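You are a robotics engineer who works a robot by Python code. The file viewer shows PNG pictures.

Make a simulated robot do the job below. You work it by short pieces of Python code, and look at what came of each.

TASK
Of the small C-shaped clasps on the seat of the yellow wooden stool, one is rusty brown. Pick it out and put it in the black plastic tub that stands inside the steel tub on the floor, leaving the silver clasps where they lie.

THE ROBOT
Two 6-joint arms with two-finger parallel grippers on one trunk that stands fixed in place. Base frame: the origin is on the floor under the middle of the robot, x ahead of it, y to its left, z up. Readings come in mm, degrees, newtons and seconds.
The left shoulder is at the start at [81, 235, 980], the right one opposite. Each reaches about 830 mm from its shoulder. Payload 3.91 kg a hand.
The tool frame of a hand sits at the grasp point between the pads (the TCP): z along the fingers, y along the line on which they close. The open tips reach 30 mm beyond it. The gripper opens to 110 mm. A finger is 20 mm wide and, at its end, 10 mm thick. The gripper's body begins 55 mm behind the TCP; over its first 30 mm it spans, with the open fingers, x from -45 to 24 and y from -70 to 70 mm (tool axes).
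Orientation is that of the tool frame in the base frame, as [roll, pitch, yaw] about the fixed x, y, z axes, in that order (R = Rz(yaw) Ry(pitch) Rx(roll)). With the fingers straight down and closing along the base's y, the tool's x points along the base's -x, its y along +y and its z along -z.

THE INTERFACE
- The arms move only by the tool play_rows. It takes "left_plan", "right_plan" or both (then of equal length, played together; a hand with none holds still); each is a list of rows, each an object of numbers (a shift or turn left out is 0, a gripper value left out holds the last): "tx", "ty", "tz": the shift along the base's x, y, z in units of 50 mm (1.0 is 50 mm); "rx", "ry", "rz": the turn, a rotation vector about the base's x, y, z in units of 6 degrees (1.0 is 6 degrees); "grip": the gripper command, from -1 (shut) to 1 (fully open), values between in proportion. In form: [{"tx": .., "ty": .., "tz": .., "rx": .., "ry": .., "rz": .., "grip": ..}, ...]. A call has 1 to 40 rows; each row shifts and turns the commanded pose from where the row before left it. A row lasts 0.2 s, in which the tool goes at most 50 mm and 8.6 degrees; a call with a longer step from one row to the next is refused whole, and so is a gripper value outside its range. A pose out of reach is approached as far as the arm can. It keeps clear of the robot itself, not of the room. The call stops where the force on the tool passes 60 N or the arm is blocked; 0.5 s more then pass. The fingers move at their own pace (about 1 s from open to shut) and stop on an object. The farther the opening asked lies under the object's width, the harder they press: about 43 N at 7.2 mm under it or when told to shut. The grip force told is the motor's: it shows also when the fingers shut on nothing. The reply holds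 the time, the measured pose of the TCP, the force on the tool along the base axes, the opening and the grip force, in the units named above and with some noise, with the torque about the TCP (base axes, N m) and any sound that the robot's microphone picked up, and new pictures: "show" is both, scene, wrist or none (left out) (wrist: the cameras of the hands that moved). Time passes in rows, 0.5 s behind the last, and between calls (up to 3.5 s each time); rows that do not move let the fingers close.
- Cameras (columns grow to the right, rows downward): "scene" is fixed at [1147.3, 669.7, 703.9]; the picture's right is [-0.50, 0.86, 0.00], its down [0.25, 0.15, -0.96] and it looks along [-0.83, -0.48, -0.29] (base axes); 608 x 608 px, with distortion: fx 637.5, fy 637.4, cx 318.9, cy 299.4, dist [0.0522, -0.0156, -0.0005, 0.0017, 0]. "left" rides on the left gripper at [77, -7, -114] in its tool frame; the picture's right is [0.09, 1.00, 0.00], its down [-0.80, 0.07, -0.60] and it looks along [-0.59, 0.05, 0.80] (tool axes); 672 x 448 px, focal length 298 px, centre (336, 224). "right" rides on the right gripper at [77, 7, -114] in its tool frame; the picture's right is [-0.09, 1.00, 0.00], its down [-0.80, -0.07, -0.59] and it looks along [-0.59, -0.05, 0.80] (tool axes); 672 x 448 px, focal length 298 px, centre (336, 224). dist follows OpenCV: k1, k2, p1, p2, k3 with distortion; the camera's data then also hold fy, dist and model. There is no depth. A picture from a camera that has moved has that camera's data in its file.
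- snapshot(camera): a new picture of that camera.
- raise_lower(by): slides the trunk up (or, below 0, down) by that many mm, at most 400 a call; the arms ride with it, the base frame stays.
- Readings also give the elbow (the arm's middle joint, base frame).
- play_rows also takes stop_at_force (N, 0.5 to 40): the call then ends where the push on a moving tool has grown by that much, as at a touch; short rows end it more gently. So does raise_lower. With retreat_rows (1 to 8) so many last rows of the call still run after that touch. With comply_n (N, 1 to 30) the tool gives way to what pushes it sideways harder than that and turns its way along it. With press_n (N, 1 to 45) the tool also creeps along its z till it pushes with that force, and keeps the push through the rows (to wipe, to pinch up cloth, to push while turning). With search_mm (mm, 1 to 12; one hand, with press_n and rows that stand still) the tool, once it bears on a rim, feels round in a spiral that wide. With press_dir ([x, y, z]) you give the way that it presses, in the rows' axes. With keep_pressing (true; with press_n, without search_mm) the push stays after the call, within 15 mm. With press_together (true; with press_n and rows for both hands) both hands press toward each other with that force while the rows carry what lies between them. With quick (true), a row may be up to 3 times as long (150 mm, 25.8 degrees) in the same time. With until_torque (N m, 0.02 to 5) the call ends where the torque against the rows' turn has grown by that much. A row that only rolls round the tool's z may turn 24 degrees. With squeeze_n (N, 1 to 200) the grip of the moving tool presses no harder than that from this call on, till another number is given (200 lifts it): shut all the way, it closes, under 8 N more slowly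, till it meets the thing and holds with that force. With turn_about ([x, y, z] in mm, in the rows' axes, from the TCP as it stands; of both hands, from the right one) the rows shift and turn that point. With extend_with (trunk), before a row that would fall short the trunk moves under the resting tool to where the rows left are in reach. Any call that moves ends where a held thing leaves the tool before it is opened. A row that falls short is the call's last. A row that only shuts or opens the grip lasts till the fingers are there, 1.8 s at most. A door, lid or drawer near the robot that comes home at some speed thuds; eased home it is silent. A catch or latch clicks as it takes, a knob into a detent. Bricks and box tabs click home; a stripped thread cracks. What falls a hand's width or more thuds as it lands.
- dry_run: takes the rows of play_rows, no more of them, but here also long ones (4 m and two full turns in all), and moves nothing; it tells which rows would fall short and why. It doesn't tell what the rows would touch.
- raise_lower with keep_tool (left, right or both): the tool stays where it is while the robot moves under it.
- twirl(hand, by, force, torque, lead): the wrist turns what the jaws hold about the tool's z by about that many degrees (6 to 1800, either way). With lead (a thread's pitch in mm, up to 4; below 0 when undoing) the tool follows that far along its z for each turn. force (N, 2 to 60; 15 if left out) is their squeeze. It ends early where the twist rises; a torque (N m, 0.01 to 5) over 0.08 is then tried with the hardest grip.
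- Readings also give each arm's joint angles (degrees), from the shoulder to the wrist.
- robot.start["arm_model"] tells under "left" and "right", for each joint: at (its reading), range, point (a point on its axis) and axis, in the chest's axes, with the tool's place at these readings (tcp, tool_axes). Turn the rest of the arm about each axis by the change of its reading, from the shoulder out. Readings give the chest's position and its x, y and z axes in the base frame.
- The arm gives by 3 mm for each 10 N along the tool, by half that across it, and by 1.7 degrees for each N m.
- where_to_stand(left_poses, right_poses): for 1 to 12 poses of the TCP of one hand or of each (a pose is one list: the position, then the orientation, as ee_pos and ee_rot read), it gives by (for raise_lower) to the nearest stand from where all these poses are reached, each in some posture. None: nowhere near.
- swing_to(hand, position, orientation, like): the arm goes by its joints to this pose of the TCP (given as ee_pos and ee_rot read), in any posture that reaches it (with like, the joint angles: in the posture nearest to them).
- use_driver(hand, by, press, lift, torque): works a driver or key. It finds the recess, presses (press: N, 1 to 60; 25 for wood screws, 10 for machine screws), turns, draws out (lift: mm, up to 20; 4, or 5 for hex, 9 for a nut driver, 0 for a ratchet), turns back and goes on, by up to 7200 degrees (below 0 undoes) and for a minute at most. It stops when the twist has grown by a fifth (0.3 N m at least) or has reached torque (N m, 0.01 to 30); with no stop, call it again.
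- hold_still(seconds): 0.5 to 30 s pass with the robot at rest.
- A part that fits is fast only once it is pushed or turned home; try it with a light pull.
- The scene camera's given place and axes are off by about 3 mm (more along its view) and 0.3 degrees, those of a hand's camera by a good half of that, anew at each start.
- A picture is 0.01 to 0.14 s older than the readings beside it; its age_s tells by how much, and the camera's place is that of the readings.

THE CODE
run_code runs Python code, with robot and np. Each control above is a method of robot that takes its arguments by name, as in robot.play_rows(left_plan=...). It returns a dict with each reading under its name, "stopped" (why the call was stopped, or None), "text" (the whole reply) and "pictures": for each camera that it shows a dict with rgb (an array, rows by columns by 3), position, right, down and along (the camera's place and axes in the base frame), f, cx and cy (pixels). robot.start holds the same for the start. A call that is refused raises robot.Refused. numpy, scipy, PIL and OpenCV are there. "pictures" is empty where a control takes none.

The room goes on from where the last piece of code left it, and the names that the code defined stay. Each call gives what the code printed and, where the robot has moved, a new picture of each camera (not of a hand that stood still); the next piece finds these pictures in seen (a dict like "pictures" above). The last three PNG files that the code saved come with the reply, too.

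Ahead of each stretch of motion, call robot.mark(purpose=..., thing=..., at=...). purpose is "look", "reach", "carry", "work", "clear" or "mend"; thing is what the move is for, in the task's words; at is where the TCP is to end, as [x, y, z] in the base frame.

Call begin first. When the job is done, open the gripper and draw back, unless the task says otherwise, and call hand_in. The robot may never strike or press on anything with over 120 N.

Request:
begin()

```text
The code runs in /workdir/runs/start0.
time: 0.0
left_ee_pos: [373.5, 384.7, 651.0]
left_ee_rot: [-179.8, -0.1, 179.9]
left_wrist_force: [0.6, 0.6, 0.0]
left_wrist_torque: [-0.01, 0.0, 0.04]
left_grip_width: 110.0
left_grip_force: 0.1
left_joint angles: [3.5, 44.6, 0.0, 121.3, 50.4, -114.6, 24.5]
left_elbow: [116.9, 480.7, 734.2]
right_ee_pos: [596.1, 58.1, 732.9]
right_ee_rot: [180.0, 0.0, 180.0]
right_wrist_force: [-0.7, -0.1, -0.9]
right_wrist_torque: [0.0, -0.01, -0.01]
right_grip_width: 110.0
right_grip_force: 0.0
right_joint angles: [60.4, -20.4, 0.0, 58.3, -4.4, -115.7, 27.8]
right_elbow: [354.7, -75.2, 817.5]
trunk travel left (down, up): [-475.0, 465.0]
chest position: [4.1, 2.4, 979.5]
chest axes: [[1.0, 0.0004, -0.0038], [-0.0004, 1.0, -0.0023], [0.0038, 0.0023, 1.0]]
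at 0 s; pictures: scene, right, left
```

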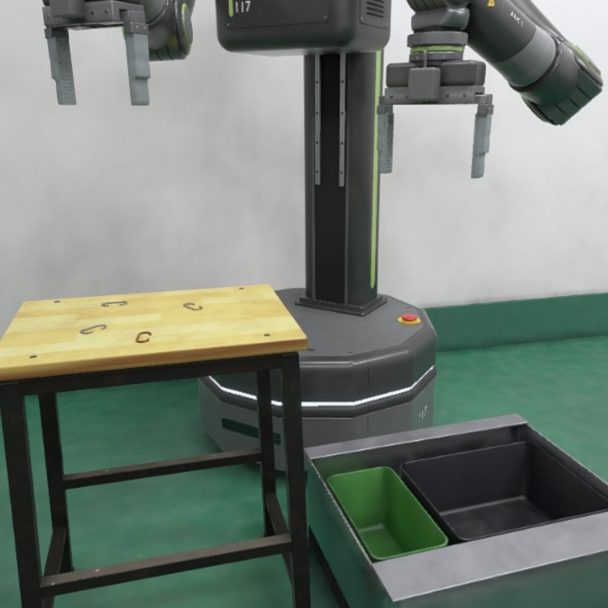

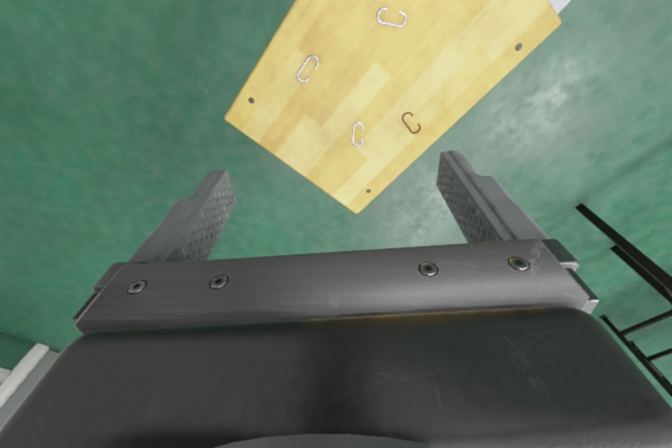

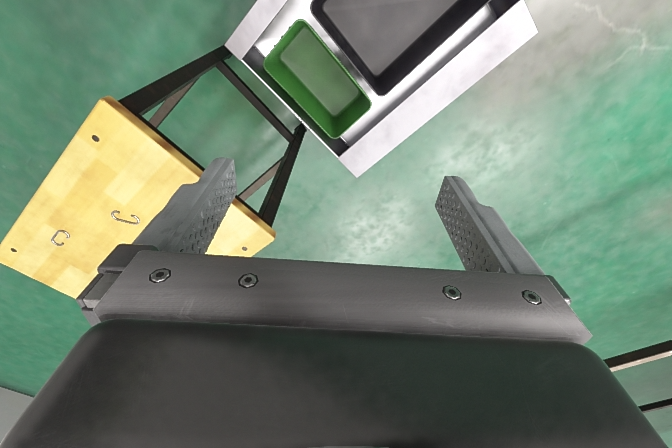

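```python
import cv2, json
from PIL import Image
S=robot.start
print(S.keys())
for k,p in S['pictures'].items():
    print(k,{a:(b if a!='rgb' else b.shape) for a,b in p.items()})
print(S['arm_model'])
def crop(p,box,s,name):
    im=Image.fromarray(np.asarray(p['rgb']).astype(np.uint8)).crop(box)
    im=im.resize((im.width*s,im.height*s),Image.BICUBIC); im.save(name)
P=S['pictures']
crop(P['scene'],(0,270,320,390),4,'a.png')
crop(P['right'],(210,0,580,230),3,'b.png')
crop(P['scene'],(290,400,608,608),3,'c.png')
```

```text
dict_keys(['stopped', 'text', 'time', 'left_ee_pos', 'left_ee_rot', 'left_wrist_force', 'left_wrist_torque', 'left_grip_width', 'left_grip_force', 'left_joint angles', 'left_elbow', 'right_ee_pos', 'right_ee_rot', 'right_wrist_force', 'right_wrist_torque', 'right_grip_width', 'right_grip_force', 'right_joint angles', 'right_elbow', 'trunk travel left (down, up)', 'chest position', 'chest axes', 'pictures', 'arm_model'])
scene {'position': array([1147.3,  669.7,  703.9]), 'right': array([-0.5019,  0.8649,  0.    ]), 'down': array([ 0.2516,  0.146 , -0.9568]), 'along': array([-0.8275, -0.4802, -0.2909]), 'f': 637.5, 'cx': 318.9, 'cy': 299.4, 'fy': 637.4, 'dist': array([ 0.0522, -0.0156, -0.0005,  0.0017,  0.    ]), 'model': 'radial', 'age_s': 0.034, 'rgb': (608, 608, 3)}
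right {'position': array([518.4,  65.4, 848.3]), 'right': array([ 8.740e-02,  9.962e-01, -5.000e-04]), 'down': array([ 0.8019, -0.0701,  0.5934]), 'along': array([ 0.5911, -0.0523, -0.8049]), 'f': 298.4, 'cx': 336.0, 'cy': 224.0, 'age_s': 0.029, 'rgb': (448, 672, 3)}
left {'position': array([294.5, 377.2, 765.2]), 'right': array([-8.95e-02,  9.96e-01,  5.00e-04]), 'down': array([0.8014, 0.0717, 0.5938]), 'along': array([ 0.5914,  0.0535, -0.8046]), 'f': 298.4, 'cx': 336.0, 'cy': 224.0, 'age_s': 0.032, 'rgb': (448, 672, 3)}
{'left': {'at': [3.46, 44.62, 0.0, 121.27, 50.43, -114.64, 24.5], 'range': [[-66.0, 170.0], [-23.0, 147.0], [0.0, 0.0], [2.0, 144.0], [-164.0, 164.0], [-115.0, 115.0], [-172.0, 172.0]], 'point': [[76.3, 162.7, 0.9], [77.3, 232.7, 1.1], [83.1, 306.6, -73.3], [116.5, 478.7, -245.7], [204.3, 455.5, -218.0], [366.9, 380.9, -135.0], [367.2, 381.1, -190.0]], 'axis': [[0.0009, -0.9683, -0.2496], [0.9979, -0.0151, 0.0623], [0.0, 0.0, 0.0], [0.0331, -0.7104, -0.703], [-0.8245, 0.3782, -0.421], [-0.4144, -0.9101, -0.006], [-0.0065, -0.0037, 1.0]], 'slides': [False, False, False, False, False, False, False], 'tcp': [368.1, 381.6, -325.0], 'tool_axes': [[-1.0, -0.0003, -0.0065], [-0.0003, 1.0, 0.0037], [0.0065, 0.0037, -1.0]]}, 'right': {'at': [60.44, -20.36, 0.0, 58.27, -4.36, -115.68, 27.84], 'range': [[-66.0, 170.0], [-23.0, 147.0], [0.0, 0.0], [2.0, 144.0], [-164.0, 164.0], [-115.0, 115.0], [-172.0, 172.0]], 'point': [[76.3, -167.3, 0.1], [91.3, -235.1, 8.5], [166.6, -187.6, -47.2], [352.2, -72.6, -160.2], [432.9, -28.2, -137.2], [589.5, 54.4, -50.4], [589.9, 54.6, -105.4]], 'axis': [[-0.0009, -0.9695, 0.2452], [-0.4902, -0.2132, -0.8451], [0.0, 0.0, 0.0], [0.4952, -0.866, -0.0687], [0.7941, 0.4192, 0.44], [0.467, -0.8842, -0.0005], [0.0063, 0.0039, -1.0]], 'slides':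 [False, False, False, False, False, False, False], 'tcp': [590.7, 55.2, -240.4], 'tool_axes': [[-1.0, -0.0001, -0.0063], [-0.0001, 1.0, 0.0039], [0.0063, 0.0039, -1.0]]}}
at 0 s; pictures: a.png, b.png, c.png
```

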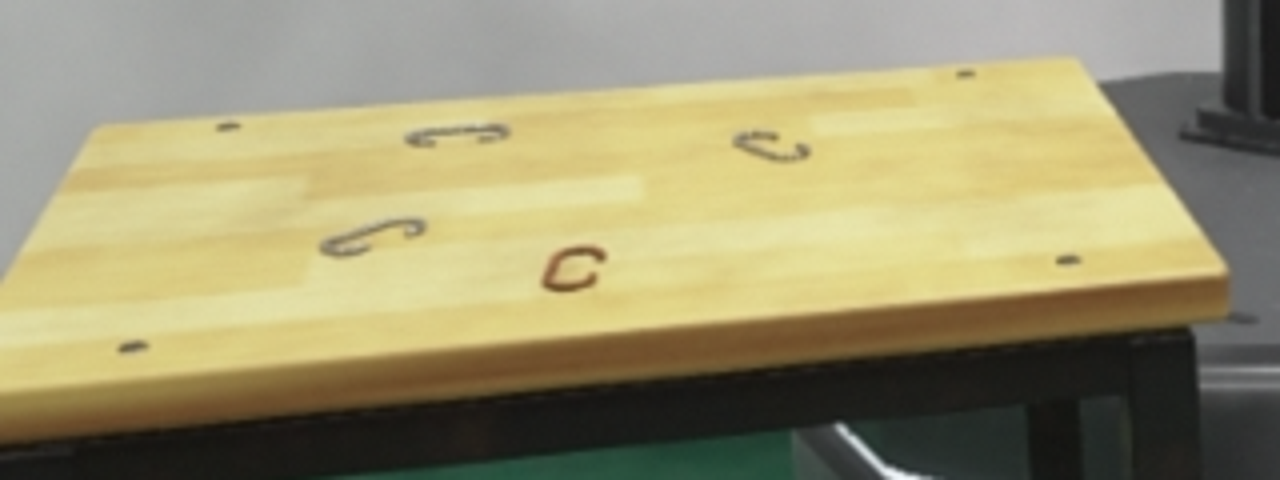

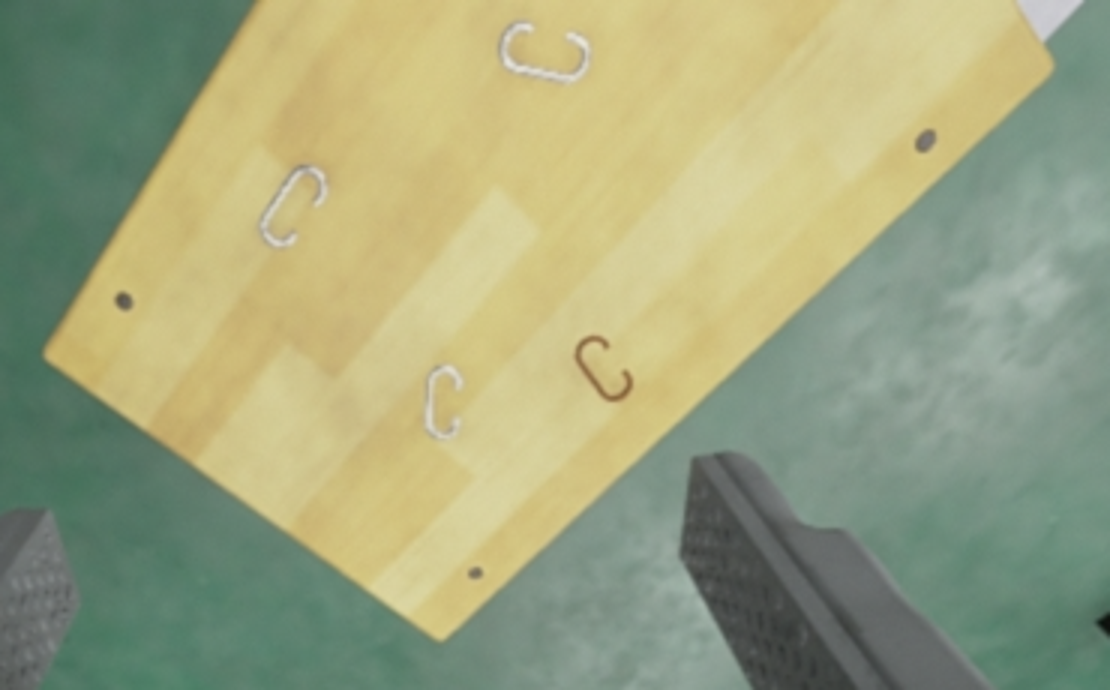

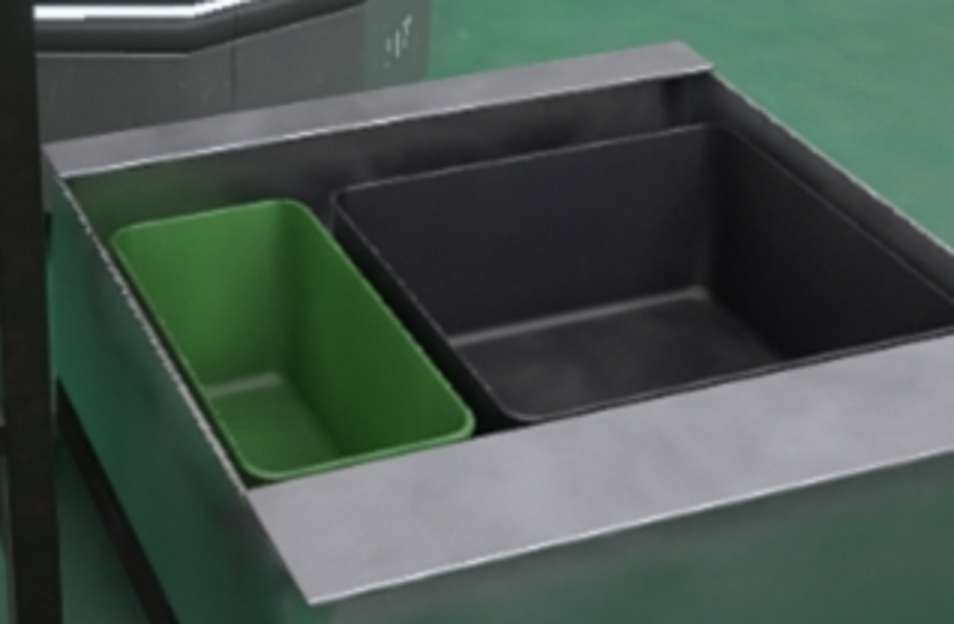

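```python
def ray(p,u,v):
    fx=p['f']; fy=p.get('fy',fx)
    if 'dist' in p:
        K=np.array([[fx,0,p['cx']],[0,fy,p['cy']],[0,0,1]])
        x,y=cv2.undistortPoints(np.array([[[u,v]]],float),K,np.array(p['dist']))[0,0]
    else:
        x=(u-p['cx'])/fx; y=(v-p['cy'])/fy
    d=x*np.array(p['right'])+y*np.array(p['down'])+np.array(p['along'])
    return np.array(p['position'],float),d/np.linalg.norm(d)
def tri(*rs):
    A=np.zeros((3,3));b=np.zeros(3)
    for o,d in rs:
        M=np.eye(3)-np.outer(d,d);A+=M;b+=M@o
    X=np.linalg.solve(A,b)
    return X.round(1),[round(float(np.linalg.norm(np.cross(X-o,d))),1) for o,d in rs]
def onz(p,u,v,z):
    o,d=ray(p,u,v); return o+d*(z-o[2])/d[2]
def proj(p,X):
    X=np.atleast_2d(X).astype(float)-p['position']
    c=np.stack([X@p['right'],X@p['down'],X@p['along']],1)
    K=np.array([[p['f'],0,p['cx']],[0,p.get('fy',p['f']),p['cy']],[0,0,1]])
    return cv2.projectPoints(c,np.zeros(3),np.zeros(3),K,np.array(p.get('dist',np.zeros(5)),float))[0][:,0]
sc,ri,le=P['scene'],P['right'],P['left']
A=lambda x,y:ray(sc,x/4-.5,270+y/4-.5)
B=lambda x,y:ray(ri,210+x/3-.5,y/3-.5)
C=lambda x,y:ray(sc,290+x/3-.5,400+y/3-.5)
print('rust',tri(A(574,269),B(604,369)))
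print('s1',tri(A(373,237),B(444,402)))
print('s2',tri(A(458,134),B(294,206)))
print('s3',tri(A(771,146),B(545,52),ray(le,125,217)))
print('screw',tri(A(133,347),B(475,573)))
print('screw',tri(A(1068,260),B(925,140),ray(le,245,248)))
print('screw',tri(A(228,127),B(124,301),ray(le,13.5,250)))
print('screw',tri(A(965,74),ray(le,95,138)))
print('steel corner',tri(C(310,603),ray(le,357,177)))
print('steel corner',tri(C(43,146),ray(le,224,45)))
print('green',tri(C(258,480),ray(le,335,139)),tri(C(475,428),ray(le,371,103)),tri(C(112,237),ray(le,263,66)),tri(C(293,200),ray(le,300,19)))
print('black',tri(C(520,422),ray(le,380,95)),tri(C(336,193),ray(le,310,5)))
crop(le,(200,0,560,200),3,'a.png')
```

```text
rust (array([653.7, 152.1, 450.5]), [1.1, 1.1])
s1 (array([662.7,  80.9, 450.1]), [1.4, 1.4])
s2 (array([578. ,  24.8, 450.6]), [1.5, 1.5])
s3 (array([537.3, 124.8, 450.9]), [1.6, 2.5, 2.3])
screw (array([752.9,  93.2, 449.3]), [0.9, 0.9])
screw (array([577.9, 272.1, 450.1]), [2.6, 2.6, 3.5])
screw (array([609.5, -50.1, 449.7]), [0.9, 3.2, 2.8])
screw (array([435. , 126.5, 450. ]), [1.3, 1.3])
steel corner (array([596.9, 448.2, 175.3]), [2.9, 2.9])
steel corner (array([368.4, 191.1, 175.2]), [1.5, 1.5])
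green (array([523.4, 393.1, 154.8]), [2.9, 2.9]) (array([444.5, 458.5, 154.2]), [1.4, 1.4]) (array([398.2, 251. , 155.5]), [1.9, 1.9]) (array([321.1, 317.2, 156.7]), [2.0, 2.0])
black (array([428.7, 473.6, 152.8]), [1.4, 1.4]) (array([300.6, 333. , 155.1]), [2.1, 2.1])
at 0 s; pictures: a.png
```

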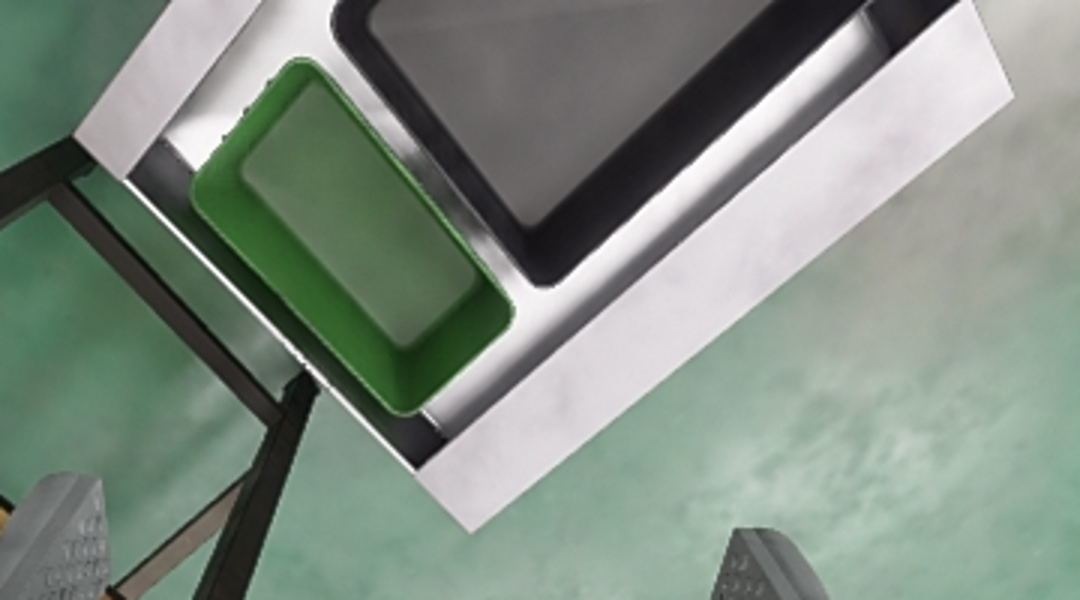

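```python
def hit(r,z): o,d=r; return (o+d*(z-o[2])/d[2]).round(1)
L=lambda x,y:ray(le,200+x/3-.5,y/3-.5)
for q in [(336,193),(715,123),(520,422),(954,300)]: print('rim',hit(C(*q),155))
print('floor',tri(C(440,342),L(368,20)))
for z in (10,20,30,40,50): print(z,hit(C(700,292),z),hit(L(530,230),z),hit(L(368,20),z))
print('green floor',tri(C(277,378),L(314,80)))
print('steel',hit(C(683,41),175),hit(L(1014,95),175))
def ortho(p,cx,cy,z,half,s):
    n=int(2*half*s)
    jj,ii=np.meshgrid(np.arange(n),np.arange(n))
    X=np.stack([cx+(jj/s-half),cy-(ii/s-half),np.full(ii.shape,z)],-1).reshape(-1,3)
    uv=proj(p,X).reshape(n,n,2).astype(np.float32)
    return cv2.remap(np.asarray(p['rgb']).astype(np.uint8),uv[...,0],uv[...,1],cv2.INTER_CUBIC)
Image.fromarray(np.hstack([ortho(ri,654,152,451,40,8),ortho(sc,654,152,451,40,8)])).save('a.png')
Image.fromarray(np.hstack([ortho(le,330,450,155,300,1),ortho(sc,330,450,155,300,1)])).save('b.png')
```

```text
rim [300.9 330.9 155. ]
rim [122.6 486.4 155. ]
rim [432.2 473.1 155. ]
rim [237.1 623.1 155. ]
floor (array([294.9, 370.3,  78.1]), [18.9, 18.9])
10 [ 67.7 477.5  10. ] [419.8 481.7  10. ] [300.9 349.7  10. ]
20 [ 83.3 480.3  20. ] [418.2 480.3  20. ] [300.8 350.1  20. ]
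30 [ 98.9 483.   30. ] [416.5 478.9  30. ] [300.7 350.5  30. ]
40 [114.4 485.8  40. ] [414.8 477.6  40. ] [300.7 350.8  40. ]
50 [130.  488.6  50. ] [413.2 476.2  50. ] [300.6 351.2  50. ]
green floor (array([336.1, 316.8,  57.4]), [1.3, 1.3])
steel [ 70.3 454.4 175. ] [301.  714.9 175. ]
at 0 s; pictures: a.png, b.png
```

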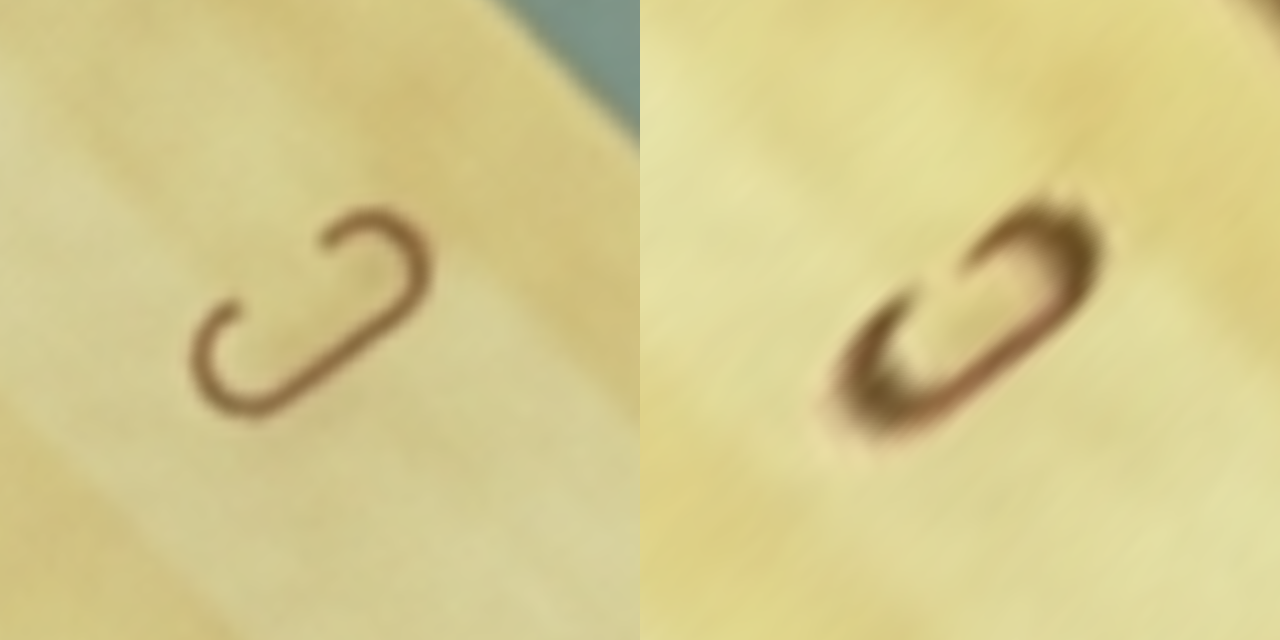

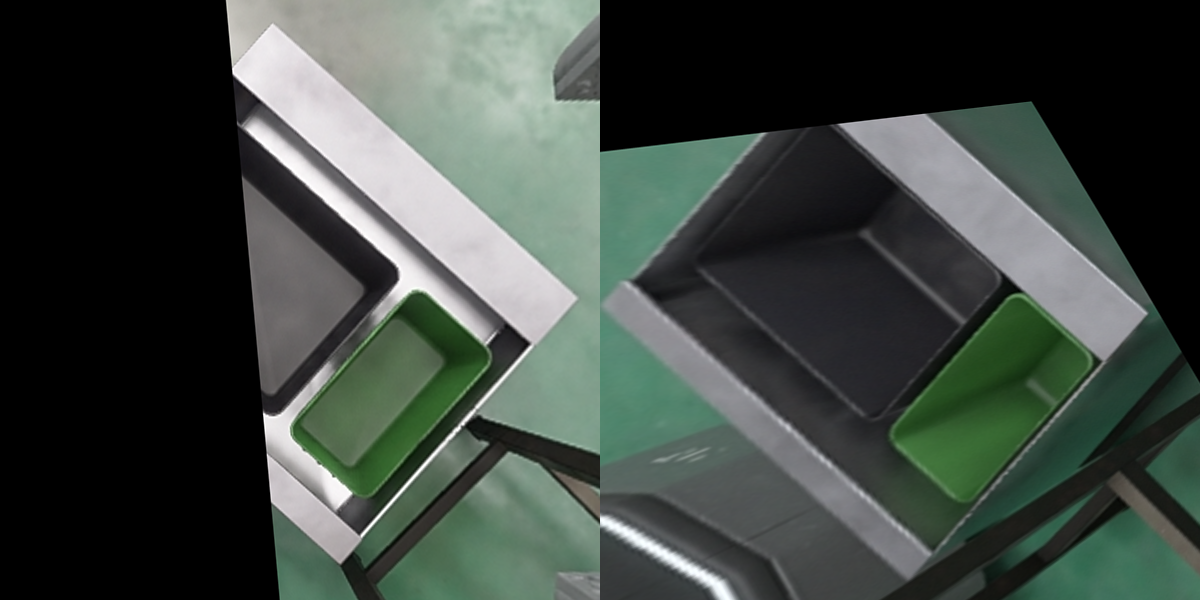

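```python
yaw=216.5-360
g=[653,153,480,180,0,yaw]; pg=[653,153,560,180,0,yaw]; t=[280,483,92,180,0,yaw]; pt=[280,483,300,180,0,yaw]; mid=[400,400,530,180,0,yaw]
for name,ps in dict(g=[g],pg=[pg],t=[t],all=[g,pg,mid,pt,t]).items():
    print(name,'L',robot.where_to_stand(left_poses=ps))
    print(name,'R',robot.where_to_stand(right_poses=ps))
crop(le,(420,160,560,290),6,'a.png')
crop(sc,(370,0,608,200),4,'b.png')
crop(sc,(30,0,210,120),5,'c.png')
```

```text
g L {'stopped': None, 'text': 'by: -200.0', 'by': -200.0, 'pictures': {}}
g R {'stopped': None, 'text': 'by: None', 'by': None, 'pictures': {}}
pg L {'stopped': None, 'text': 'by: -100.0', 'by': -100.0, 'pictures': {}}
pg R {'stopped': None, 'text': 'by: None', 'by': None, 'pictures': {}}
t L {'stopped': None, 'text': 'by: -300.0', 'by': -300.0, 'pictures': {}}
t R {'stopped': None, 'text': 'by: None', 'by': None, 'pictures': {}}
all L {'stopped': None, 'text': 'by: None', 'by': None, 'pictures': {}}
all R {'stopped': None, 'text': 'by: None', 'by': None, 'pictures': {}}
at 0 s; pictures: scene, a.png, b.png, c.png
```

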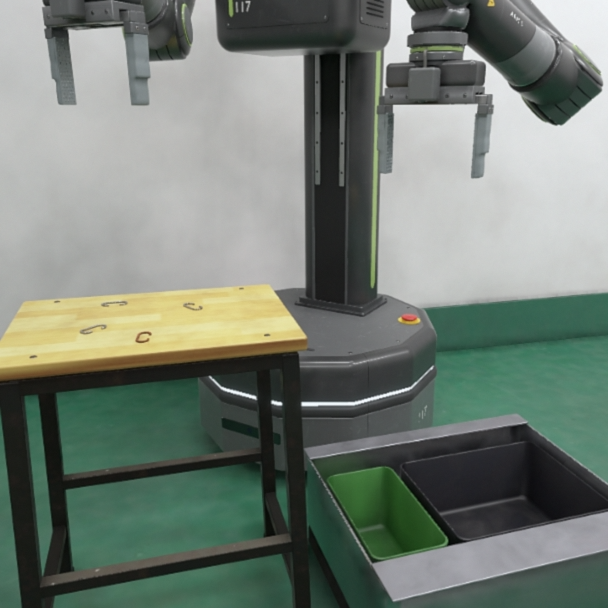

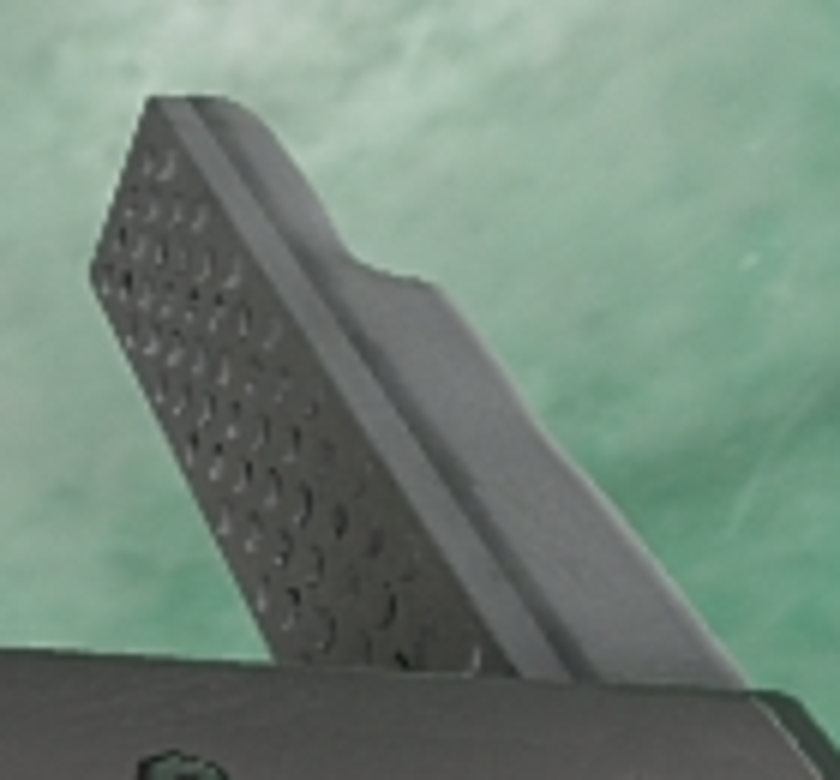

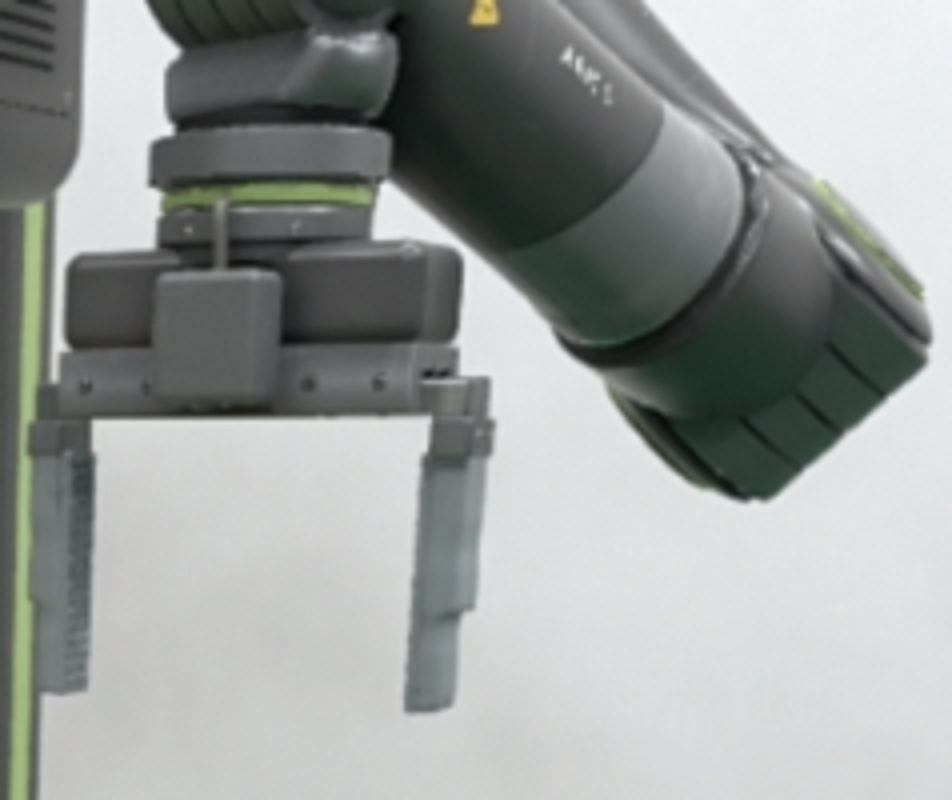

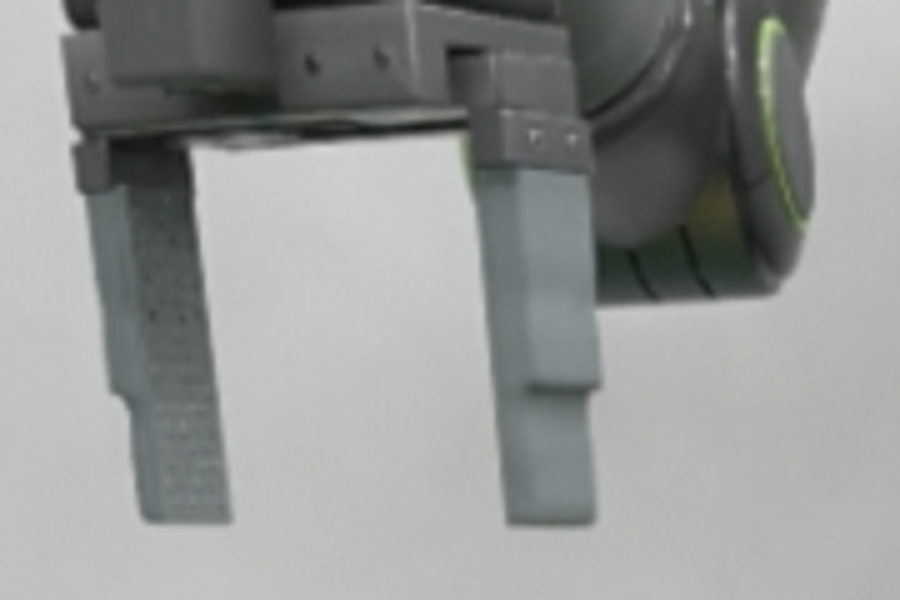

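```python
from scipy.spatial.transform import Rotation as Rot
from scipy.optimize import least_squares
AM=S['arm_model']; CP=np.array(S['chest position']); CA=np.array(S['chest axes']).T
def fk(h,q,dz=0):
    m=AM[h]; T=np.eye(4); pts=[]
    for i in range(7):
        p=np.array(m['point'][i]); pts.append(T[:3,:3]@p+T[:3,3])
        a=np.array(m['axis'][i])
        if np.linalg.norm(a)==0: continue
        R=Rot.from_rotvec(a/np.linalg.norm(a)*np.radians(q[i]-m['at'][i])).as_matrix()
        Ti=np.eye(4);Ti[:3,:3]=R;Ti[:3,3]=p-R@p;T=T@Ti
    tcp=T[:3,:3]@np.array(m['tcp'])+T[:3,3]; R=T[:3,:3]@np.array(m['tool_axes']).T
    o=CP+[0,0,dz]
    return CA@tcp+o,CA@R,np.array([CA@p+o for p in pts])
idx=[0,1,3,4,5,6]
def ik(h,pose,dz,q0=None):
    q0=np.array(AM[h]['at'] if q0 is None else q0,float)
    Rt=Rot.from_euler('xyz',pose[3:],degrees=True).as_matrix()
    def f(x):
        q=np.zeros(7);q[idx]=x;p,R,_=fk(h,q,dz)
        return np.r_[p-pose[:3],300*Rot.from_matrix(R@Rt.T).as_rotvec()]
    r=least_squares(f,q0[idx]);q=np.zeros(7);q[idx]=r.x
    return q,np.linalg.norm(r.fun),fk(h,q,dz)[2][3]
np.set_printoptions(suppress=True,precision=1,linewidth=160)
print(fk('left',AM['left']['at'])[0],fk('right',AM['right']['at'])[0])
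for dz in (-100,-150,-200,-230,-260,-300):
    print(dz)
    for n,p in dict(pg=pg,p2=[653,153,520,180,0,yaw],g=g,mid=mid,pt=pt,t=t).items():
        q,e,el=ik('left',np.array(p,float),dz); print('  ',n,q,round(e,1),el)
```

```text
[370.8 383.4 652.2] [593.9  57.3 736.7]
-100
   pg [  52.2    2.     0.    57.6    6.9 -107.9   48.4] 0.0 [376.5 208.8 679.9]
   p2 [  50.6    1.3    0.    52.7    6.  -101.5   47.7] 0.0 [370.  207.1 671.6]
   g [ 49.9   0.9   0.   46.2   5.5 -94.3  47.2] 0.0 [367.  205.1 668.1]
   mid [   6.    42.1    0.   112.5   46.1 -112.1   54.1] 0.0 [134.5 468.9 623.8]
   pt [-14.3  35.3   0.   83.6  36.8 -71.   28.9] 0.0 [ 14.8 435.7 599.3]
   t [ 13.5  21.8   0.    7.   47.3 -28.2  -8.7] 33.8 [184.8 361.7 569. ]
-150
   pg [  55.2    3.     0.    61.7    8.5 -114.8   49.5] 0.0 [387.8 210.9 646. ]
   p2 [  52.7    2.1    0.    58.5    7.2 -109.3   48.6] 0.0 [378.5 209.3 632.7]
   g [  50.9    1.5    0.    54.1    6.2 -103.2   47.9] 0.0 [371.3 207.5 623.3]
   mid [   9.5   48.1    0.   116.6   55.1 -115.9   60.7] 0.0 [150.9 494.  603.4]
   pt [-17.1  40.8   0.   93.9  40.7 -76.4  34.8] 0.0 [  2.2 461.5 573. ]
   t [  6.6  24.    0.   25.8  39.4 -39.8   3.1] 0.0 [141.8 376.6 514.6]
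-200
   pg [  59.1    4.2    0.    64.    10.5 -120.9   50.7] 0.0 [401.1 212.9 617.8]
   p2 [  55.9    3.2    0.    62.3    8.8 -116.1   49.7] 0.0 [390.4 211.3 599.9]
   g [  53.3    2.3    0.    59.4    7.5 -110.8   48.8] 0.0 [380.7 209.7 585.6]
   mid [  13.9   54.4    0.   119.4   64.8 -118.6   67.2] 0.0 [168.3 516.5 588.6]
   pt [-19.3  47.7   0.  102.6  46.1 -79.9  41.1] 0.0 [ -3.3 491.3 554.5]
   t [ -4.1  26.8   0.   53.   34.  -53.8  15.8] 0.0 [ 74.4 393.2 466.8]
-230
   pg [  61.8    5.     0.    64.6   11.9 -124.1   51.5] 0.0 [409.5 214.  603.5]
   p2 [  58.3    3.9    0.    63.7   10.  -119.8   50.4] 0.0 [398.4 212.6 583. ]
   g [  55.2    3.     0.    61.7    8.5 -114.8   49.5] 0.0 [387.8 210.9 566. ]
   mid [  17.1   58.     0.   120.4   70.7 -119.9   70.7] 0.0 [178.7 527.6 581.3]
   pt [-20.5  52.7   0.  107.2  50.1 -80.8  45.2] 0.0 [ -3.3 510.7 548.7]
   t [ -7.8  28.8   0.   63.3  33.8 -59.5  19.9] 0.0 [ 51.7 403.5 443.4]
-260
   pg [  64.7    5.9    0.    64.7   13.3 -127.    52.4] 0.0 [417.7 215.  591. ]
   p2 [  60.9    4.7    0.    64.5   11.4 -123.1   51.2] 0.0 [406.7 213.7 568. ]
   g [  57.4    3.7    0.    63.3    9.6 -118.6   50.2] 0.0 [395.7 212.2 548.4]
   mid [  20.5   61.3    0.   120.9   76.4 -121.1   73.8] 0.0 [188.8 536.5 574.1]
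   pt [-21.8  58.5   0.  111.4  54.7 -80.7  49.4] 0.0 [ -0.7 530.8 548.4]
   t [-10.7  31.    0.   71.9  34.5 -64.4  23.5] 0.0 [ 34.5 414.9 422. ]
-300
   pg [  69.     7.1    0.    63.8   15.3 -130.3   53.4] 0.0 [427.9 215.9 577.2]
   p2 [  64.7    5.9    0.    64.7   13.3 -127.    52.4] 0.0 [417.7 215.  551. ]
   g [  60.9    4.7    0.    64.5   11.4 -123.1   51.2] 0.0 [406.7 213.7 528. ]
   mid [  25.8   65.     0.   120.7   83.4 -123.2   77.3] 0.0 [202.4 544.3 563.1]
   pt [-23.9  68.    0.  116.3  61.6 -78.   55.3] 0.0 [  7.6 557.  559.5]
   t [-13.7  34.5   0.   81.8  36.3 -70.   28. ] 0.0 [ 17.5 432.  396.1]
at 0 s; pictures: none, as the robot has not moved
```

```python
def rows_from(pts,yaws=None,grips=None):
    pts=np.array(pts,float); out=[]
    for i in range(1,len(pts)):
        d=(pts[i]-pts[i-1])/50
        r=dict(tx=float(d[0]),ty=float(d[1]),tz=float(d[2]))
        if yaws is not None: r['rz']=float((yaws[i]-yaws[i-1])/6)
        if grips is not None: r['grip']=float(grips if np.isscalar(grips) else grips[i])
        out.append(r)
    return out
def ease(n): 
    s=np.linspace(0,1,n+1); return s*s*(3-2*s)
L0=np.array(S['left_ee_pos']);R0=np.array(S['right_ee_pos'])
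n=14; s=ease(n); sr=np.r_[ease(11),np.ones(3)]
Lp=L0+np.outer(s,np.array([653,153,700])-L0); Rp=R0+np.outer(sr,np.array([600,-190,705])-R0)
ql=qr=None
for i in range(n+1):
    ql,e,el=ik('left',np.r_[Lp[i],180,0,180+36.5*s[i]],0,ql); qr,e2,er=ik('right',np.r_[Rp[i],180,0,180],0,qr)
    print(Lp[i],ql,Rp[i],qr,round(np.linalg.norm(Lp[i]-Rp[i])))
print(robot.dry_run(left_plan=rows_from(Lp,36.5*s,-0.35),right_plan=rows_from(Rp))['text'])
```

```text
[373.5 384.7 651. ] [   3.8   44.4    0.   120.5   50.3 -114.6   23.9] [596.1  58.1 732.9] [  60.8  -20.2    0.    56.9   -4.1 -114.7   28. ] 404
[377.6 381.3 651.7] [   4.8   43.3    0.   120.2   49.4 -115.7   24.2] [596.2  52.3 732.3] [  60.1  -19.8    0.    58.    -4.2 -115.3   27.4] 403
[389.  371.9 653.7] [   7.3   40.2    0.   119.2   46.9 -118.5   24.9] [596.4  36.5 730.5] [  58.4  -18.7    0.    60.9   -4.4 -116.6   25.8] 402
[406.5 357.3 656.8] [  11.    35.7    0.   117.4   42.9 -122.    25.7] [596.8  12.8 727.8] [  56.3  -16.9    0.    64.6   -4.4 -118.4   23.5] 400
[428.9 338.8 660.7] [  15.4   30.4    0.   114.8   37.6 -125.5   26.4] [597.3 -16.5 724.5] [  54.   -14.3    0.    68.6   -3.7 -120.3   21. ] 398
[455.  317.1 665.3] [  20.1   24.9    0.   111.1   31.4 -128.    27.3] [597.8 -49.1 720.8] [  51.8  -11.2    0.    72.3   -2.3 -121.9   18.6] 397
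[483.5 293.5 670.3] [  24.9   19.7    0.   106.4   25.1 -129.2   28.4] [598.3 -82.8 717.1] [  49.9   -7.6    0.    75.3   -0.2 -123.1   16.5] 396
[513.2 268.9 675.5] [  29.7   15.1    0.   100.8   19.4 -128.9   30.3] [ 598.8 -115.4  713.4] [  48.3   -3.8    0.    77.5    2.4 -123.9   14.8] 396
[543.  244.2 680.7] [  34.5   11.3    0.    94.3   15.  -127.4   33.1] [ 599.3 -144.7  710.1] [  47.    -0.2    0.    78.9    5.1 -124.1   13.5] 394
[571.5 220.6 685.7] [  39.1    8.3    0.    87.3   11.8 -125.1   36.5] [ 599.7 -168.4  707.4] [  46.1    2.8    0.    79.7    7.5 -124.1   12.6] 391
[597.6 198.9 690.3] [  43.6    6.1    0.    80.1    9.9 -122.2   40.2] [ 599.9 -184.2  705.6] [  45.6    4.8    0.    80.1    9.1 -124.    12. ] 383
[620.  180.4 694.2] [  47.7    4.6    0.    73.1    8.8 -119.2   43.8] [ 600. -190.  705.] [  45.4    5.5    0.    80.1    9.7 -123.9   11.8] 371
[637.5 165.8 697.3] [  51.2    3.5    0.    67.     8.3 -116.4   46.6] [ 600. -190.  705.] [  45.4    5.5    0.    80.1    9.7 -123.9   11.8] 358
[648.9 156.4 699.3] [  53.6    2.9    0.    62.7    8.1 -114.3   48.5] [ 600. -190.  705.] [  45.4    5.5    0.    80.1    9.7 -123.9   11.8] 350
[653. 153. 700.] [  54.5    2.7    0.    61.     8.1 -113.5   49.2] [ 600. -190.  705.] [  45.4    5.5    0.    80.1    9.7 -123.9   11.8] 347
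left hand would fall short: row 2, 3, 4, 5, 6, 7, 8, 9, 10, 11, 12, 13 (row 2: joint 5 at its end (1 is at the shoulder); short by 14.0 mm and 1.0 degrees; another posture of the arm reaches the last pose; with extend_with the robot looks for a place from which the rows are in reach)
right hand would fall short: row 2, 3, 4, 5, 6, 7, 8, 9, 10 (row 2: joint 5 at its end (1 is at the shoulder); short by 17.0 mm and 0.0 degrees; the last pose is in reach with the trunk moved by 100.0 mm; with extend_with the robot looks for a place from which the rows are in reach)
at 0 s; pictures: scene
```

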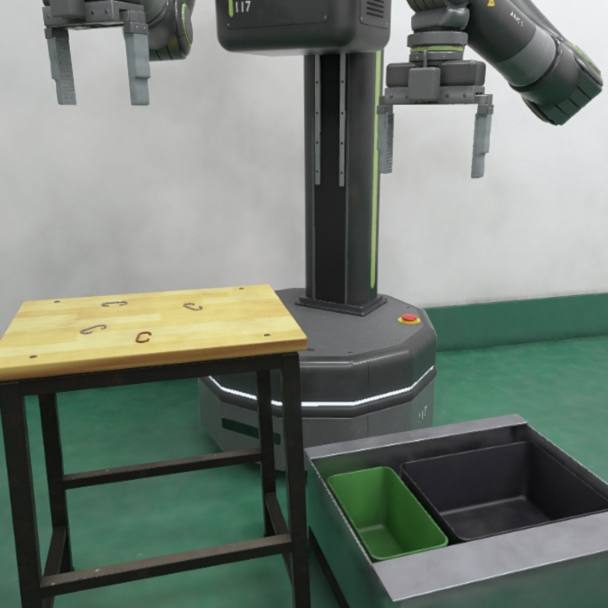

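```python
def zmax(h,x,y,yw,lim=-112):
    lo,hi=450,800;q=None
    for _ in range(8):
        z=(lo+hi)/2;q,e,_=ik(h,np.array([x,y,z,180,0,yw],float),0)
        if q[5]<lim: hi=z
        else: lo=z
    return round(lo)
xs=range(350,701,50)
print(list(xs))
for y in range(550,100,-50): print(y,[zmax('left',x,y,yaw) for x in xs])
for y in range(50,-500,-50): print(y,[zmax('right',x,y,180) for x in xs])
```

```text
[350, 400, 450, 500, 550, 600, 650, 700]
550 [799, 799, 799, 744, 743, 782, 799, 799]
500 [799, 799, 751, 703, 706, 738, 799, 799]
450 [799, 799, 674, 659, 671, 703, 766, 799]
400 [799, 629, 614, 620, 640, 674, 732, 799]
350 [576, 570, 576, 591, 615, 652, 707, 799]
300 [540, 543, 554, 572, 598, 636, 691, 785]
250 [529, 532, 543, 561, 588, 626, 681, 773]
200 [533, 533, 542, 558, 585, 624, 680, 773]
150 [558, 547, 550, 563, 588, 626, 684, 784]
50 [799, 732, 650, 639, 659, 710, 799, 799]
0 [799, 682, 621, 614, 633, 677, 756, 799]
-50 [747, 621, 591, 592, 613, 652, 719, 799]
-100 [618, 574, 566, 574, 598, 636, 697, 799]
-150 [558, 547, 550, 563, 588, 626, 684, 784]
-200 [533, 533, 542, 558, 585, 624, 680, 771]
-250 [529, 532, 543, 561, 588, 626, 681, 773]
-300 [542, 544, 554, 572, 598, 636, 691, 785]
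-350 [577, 572, 577, 591, 615, 652, 707, 799]
-400 [699, 629, 615, 621, 640, 674, 732, 799]
-450 [688, 712, 676, 659, 671, 703, 766, 799]
at 0 s; pictures: none, as the robot has not moved
```

```python
from math import comb
def bez(ctrl,s):
    c=np.array(ctrl,float);k=len(c)-1;u=np.linspace(0,1,400)
    X=sum(comb(k,i)*np.outer(u**i*(1-u)**(k-i),c[i]) for i in range(k+1))
    d=np.r_[0,np.cumsum(np.linalg.norm(np.diff(X,axis=0),axis=1))]
    return np.stack([np.interp(s*d[-1],d,X[:,j]) for j in range(3)],1)
n=15; s=ease(n); sr=np.r_[ease(11),np.ones(4)]
Lp=bez([L0,[450,375,560],[600,300,600],[653,153,680]],s); Rp=bez([R0,[660,-30,695],[670,-200,690]],sr)
ql=qr=None
for i in range(n+1):
    ql,e,el=ik('left',np.r_[Lp[i],180,0,180+36.5*s[i]],0,ql); qr,e2,er=ik('right',np.r_[Rp[i],180,0,180],0,qr)
    print(Lp[i],ql,Rp[i],qr,round(np.linalg.norm(Lp[i]-Rp[i])))
planL=rows_from(Lp,36.5*s,-0.35);planR=rows_from(Rp)
print(robot.dry_run(left_plan=planL,right_plan=planR)['text'])
later=np.array([[653,153,520],[653,153,478],[653,153,515],[640,300,515],[560,420,490],[420,480,420],[280,483,280],[280,483,90]])+[0,0,160]
print(robot.dry_run(left_plan=planL+rows_from(later),right_plan=planR+[{}]*7)['text'])
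```

```text
[373.5 384.7 651. ] [   3.8   44.4    0.   120.5   50.3 -114.6   23.9] [596.1  58.1 732.9] [  60.8  -20.2    0.    56.9   -4.1 -114.7   28. ] 404
[376.9 384.2 647.1] [   4.1   43.4    0.   119.6   49.1 -114.7   23.4] [599.6  53.1 730.8] [  60.8  -19.5    0.    56.5   -3.7 -114.4   27.6] 408
[387.2 382.4 636.8] [   5.2   40.7    0.   117.    45.8 -114.9   22.1] [608.7  39.  725.4] [  60.7  -17.7    0.    55.7   -2.6 -113.4   26.6] 418
[404.8 378.1 623.2] [   7.3   36.7    0.   113.    41.  -115.    20.5] [620.9  16.8 718.2] [  60.4  -15.     0.    54.9   -1.2 -112.3   24.8] 432
[429.6 370.  610.3] [  10.5   32.2    0.   107.7   35.6 -114.9   19.4] [633.7 -12.3 710.7] [  59.9  -11.7    0.    54.4    0.5 -111.3   22.5] 445
[460.1 357.  601.5] [  14.9   27.6    0.   101.7   30.1 -114.7   19.3] [645.2 -46.  704. ] [  59.1   -8.1    0.    54.3    2.4 -110.6   20. ] 455
[493.4 339.1 598.9] [  19.9   23.3    0.    95.5   25.1 -114.3   20.4] [654.5 -82.1 698.6] [  58.2   -4.3    0.    54.6    4.4 -110.2   17.3] 462
[526.7 317.  602.2] [  25.3   19.4    0.    89.4   20.7 -113.9   22.8] [ 661.2 -117.6  694.8] [  57.3   -0.6    0.    55.     6.4 -109.9   14.8] 464
[557.7 291.8 610.3] [  30.7   15.8    0.    83.5   17.  -113.4   26.2] [ 665.7 -149.8  692.3] [  56.6    2.8    0.    55.3    8.3 -109.7   12.5] 462
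[584.9 264.7 621.9] [  35.8   12.6    0.    77.9   14.  -112.9   30.2] [ 668.3 -176.   690.9] [  56.     5.5    0.    55.4    9.9 -109.5   10.7] 454
[607.5 237.3 635.2] [  40.6    9.7    0.    72.9   11.7 -112.4   34.6] [ 669.6 -193.6  690.2] [  55.6    7.4    0.    55.4   11.  -109.4    9.5] 439
[625.1 211.1 648.7] [  44.8    7.3    0.    68.5   10.  -111.9   38.9] [ 670. -200.  690.] [  55.5    8.     0.    55.3   11.4 -109.3    9.1] 416
[638. 188. 661.] [  48.3    5.2    0.    64.7    8.8 -111.5   42.8] [ 670. -200.  690.] [  55.5    8.     0.    55.3   11.4 -109.3    9.1] 390
[646.5 169.5 671. ] [  51.     3.7    0.    61.9    8.  -111.1   45.9] [ 670. -200.  690.] [  55.5    8.     0.    55.3   11.4 -109.3    9.1] 371
[651.4 157.4 677.6] [  52.7    2.7    0.    60.1    7.6 -110.9   48. ] [ 670. -200.  690.] [  55.5    8.     0.    55.3   11.4 -109.3    9.1] 358
[653. 153. 680.] [  53.3    2.3    0.    59.4    7.5 -110.8   48.8] [ 670. -200.  690.] [  55.5    8.     0.    55.3   11.4 -109.3    9.1] 354
every row is in reach
every row is in reach
at 0 s; pictures: scene
```

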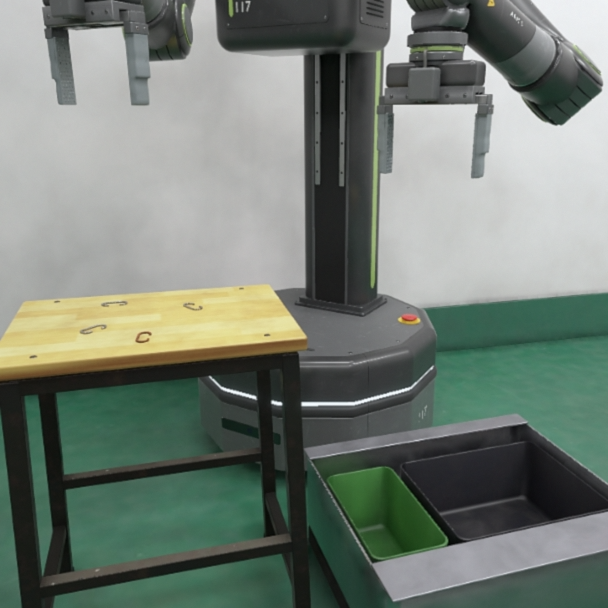

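```python
Lp=bez([L0,[445,378,545],[600,305,595],[653,153,680]],s)
planL=rows_from(Lp,36.5*s,-0.35)
print(np.linalg.norm(np.diff(Lp,axis=0),axis=1).max())
robot.mark(purpose="reach",thing="rusty brown clasp",at=[653,153,520])
r=robot.play_rows(left_plan=planL,right_plan=planR,show='wrist')
print(r['text']); p1=r['pictures']['left']; r1=r
Image.fromarray(ortho(p1,654,152,451,40,8)).save('a.png')
```

```text
41.66060344669065
time: 4.2
left_ee_pos: [655.2, 151.9, 680.5]
left_ee_rot: [-179.9, -0.1, -143.4]
left_wrist_force: [1.1, 0.7, -0.5]
left_wrist_torque: [0.03, 0.0, -0.01]
left_grip_width: 35.8
left_grip_force: 0.1
left_joint angles: [53.2, 2.3, 0.0, 60.5, 7.4, -111.5, 48.9]
left_elbow: [377.7, 211.0, 782.8]
right_ee_pos: [667.6, -201.0, 693.5]
right_ee_rot: [180.0, 0.0, 180.0]
right_wrist_force: [0.8, 0.2, 0.0]
right_wrist_torque: [-0.05, 0.01, -0.01]
right_grip_width: 110.0
right_grip_force: 0.1
right_joint angles: [54.8, 8.1, 0.0, 58.3, 11.4, -111.4, 9.4]
right_elbow: [391.1, -242.2, 797.8]
left joints allow a turn about the tool's z of: [220.0, -120.0]
right joints allow a turn about the tool's z of: [160.0, -180.0]
trunk travel left (down, up): [-475.0, 465.0]
chest position: [5.8, -0.2, 979.0]
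chest axes: [[1.0, 0.0, -0.0054], [0.0, 1.0, 0.0002], [0.0054, -0.0002, 1.0]]
at 4 s; pictures: scene, right, left, a.png
```

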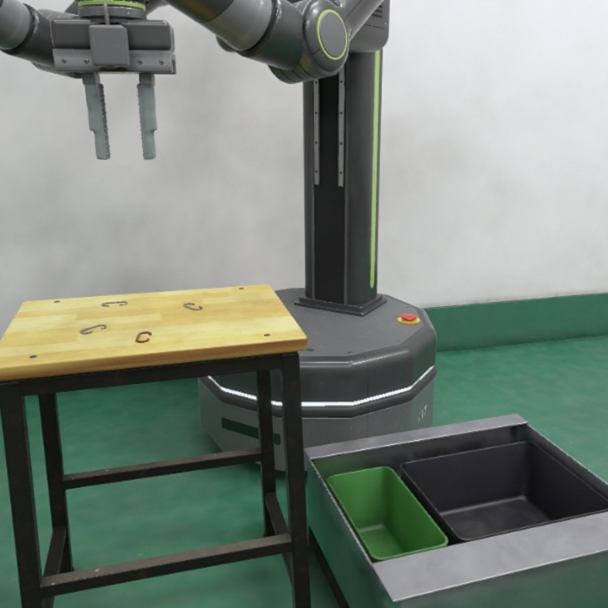

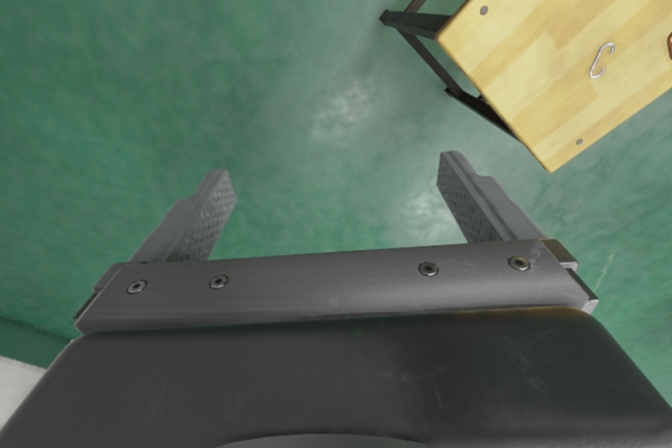

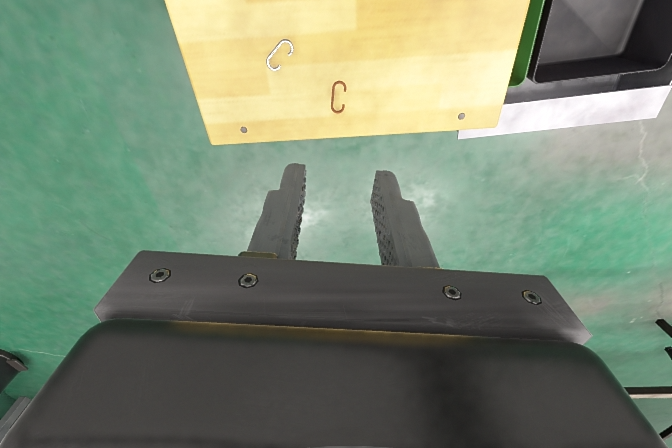

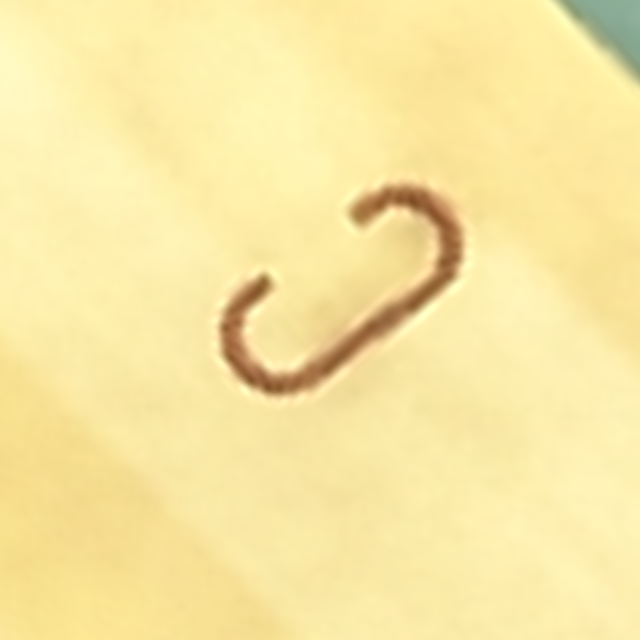

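```python
r=robot.raise_lower(by=-160); print(r['text']); r2=r
p2=robot.snapshot(camera='left')['pictures']['left']; s2=robot.snapshot(camera='scene')['pictures']['scene']
Image.fromarray(ortho(p2,654,152,451,40,8)).save('a.png')
crop(p2,(260,100,420,240),6,'b.png')
crop(s2,(90,260,200,360),8,'c.png')
```

```text
time: 6.7
left_ee_pos: [656.1, 152.3, 521.2]
left_ee_rot: [-179.9, -0.1, -143.4]
left_wrist_force: [-0.1, -0.4, 0.2]
left_wrist_torque: [0.01, 0.0, 0.02]
left_grip_width: 35.8
left_grip_force: 0.0
left_joint angles: [53.4, 2.4, 0.0, 60.1, 7.5, -111.3, 48.9]
left_elbow: [381.6, 210.8, 625.7]
right_ee_pos: [668.3, -200.7, 534.8]
right_ee_rot: [180.0, 0.0, 180.0]
right_wrist_force: [0.2, -0.2, 0.0]
right_wrist_torque: [-0.02, 0.01, 0.0]
right_grip_width: 110.0
right_grip_force: 0.0
right_joint angles: [54.9, 8.2, 0.0, 58.3, 11.5, -111.5, 9.4]
right_elbow: [388.8, -243.0, 637.8]
trunk travel left (down, up): [-315.0, 625.0]
chest position: [4.6, 0.2, 819.3]
chest axes: [[1.0, 0.0, -0.0054], [0.0, 1.0, 0.0002], [0.0054, -0.0002, 1.0]]
at 7 s; pictures: scene, right, left, a.png, b.png, c.png
```

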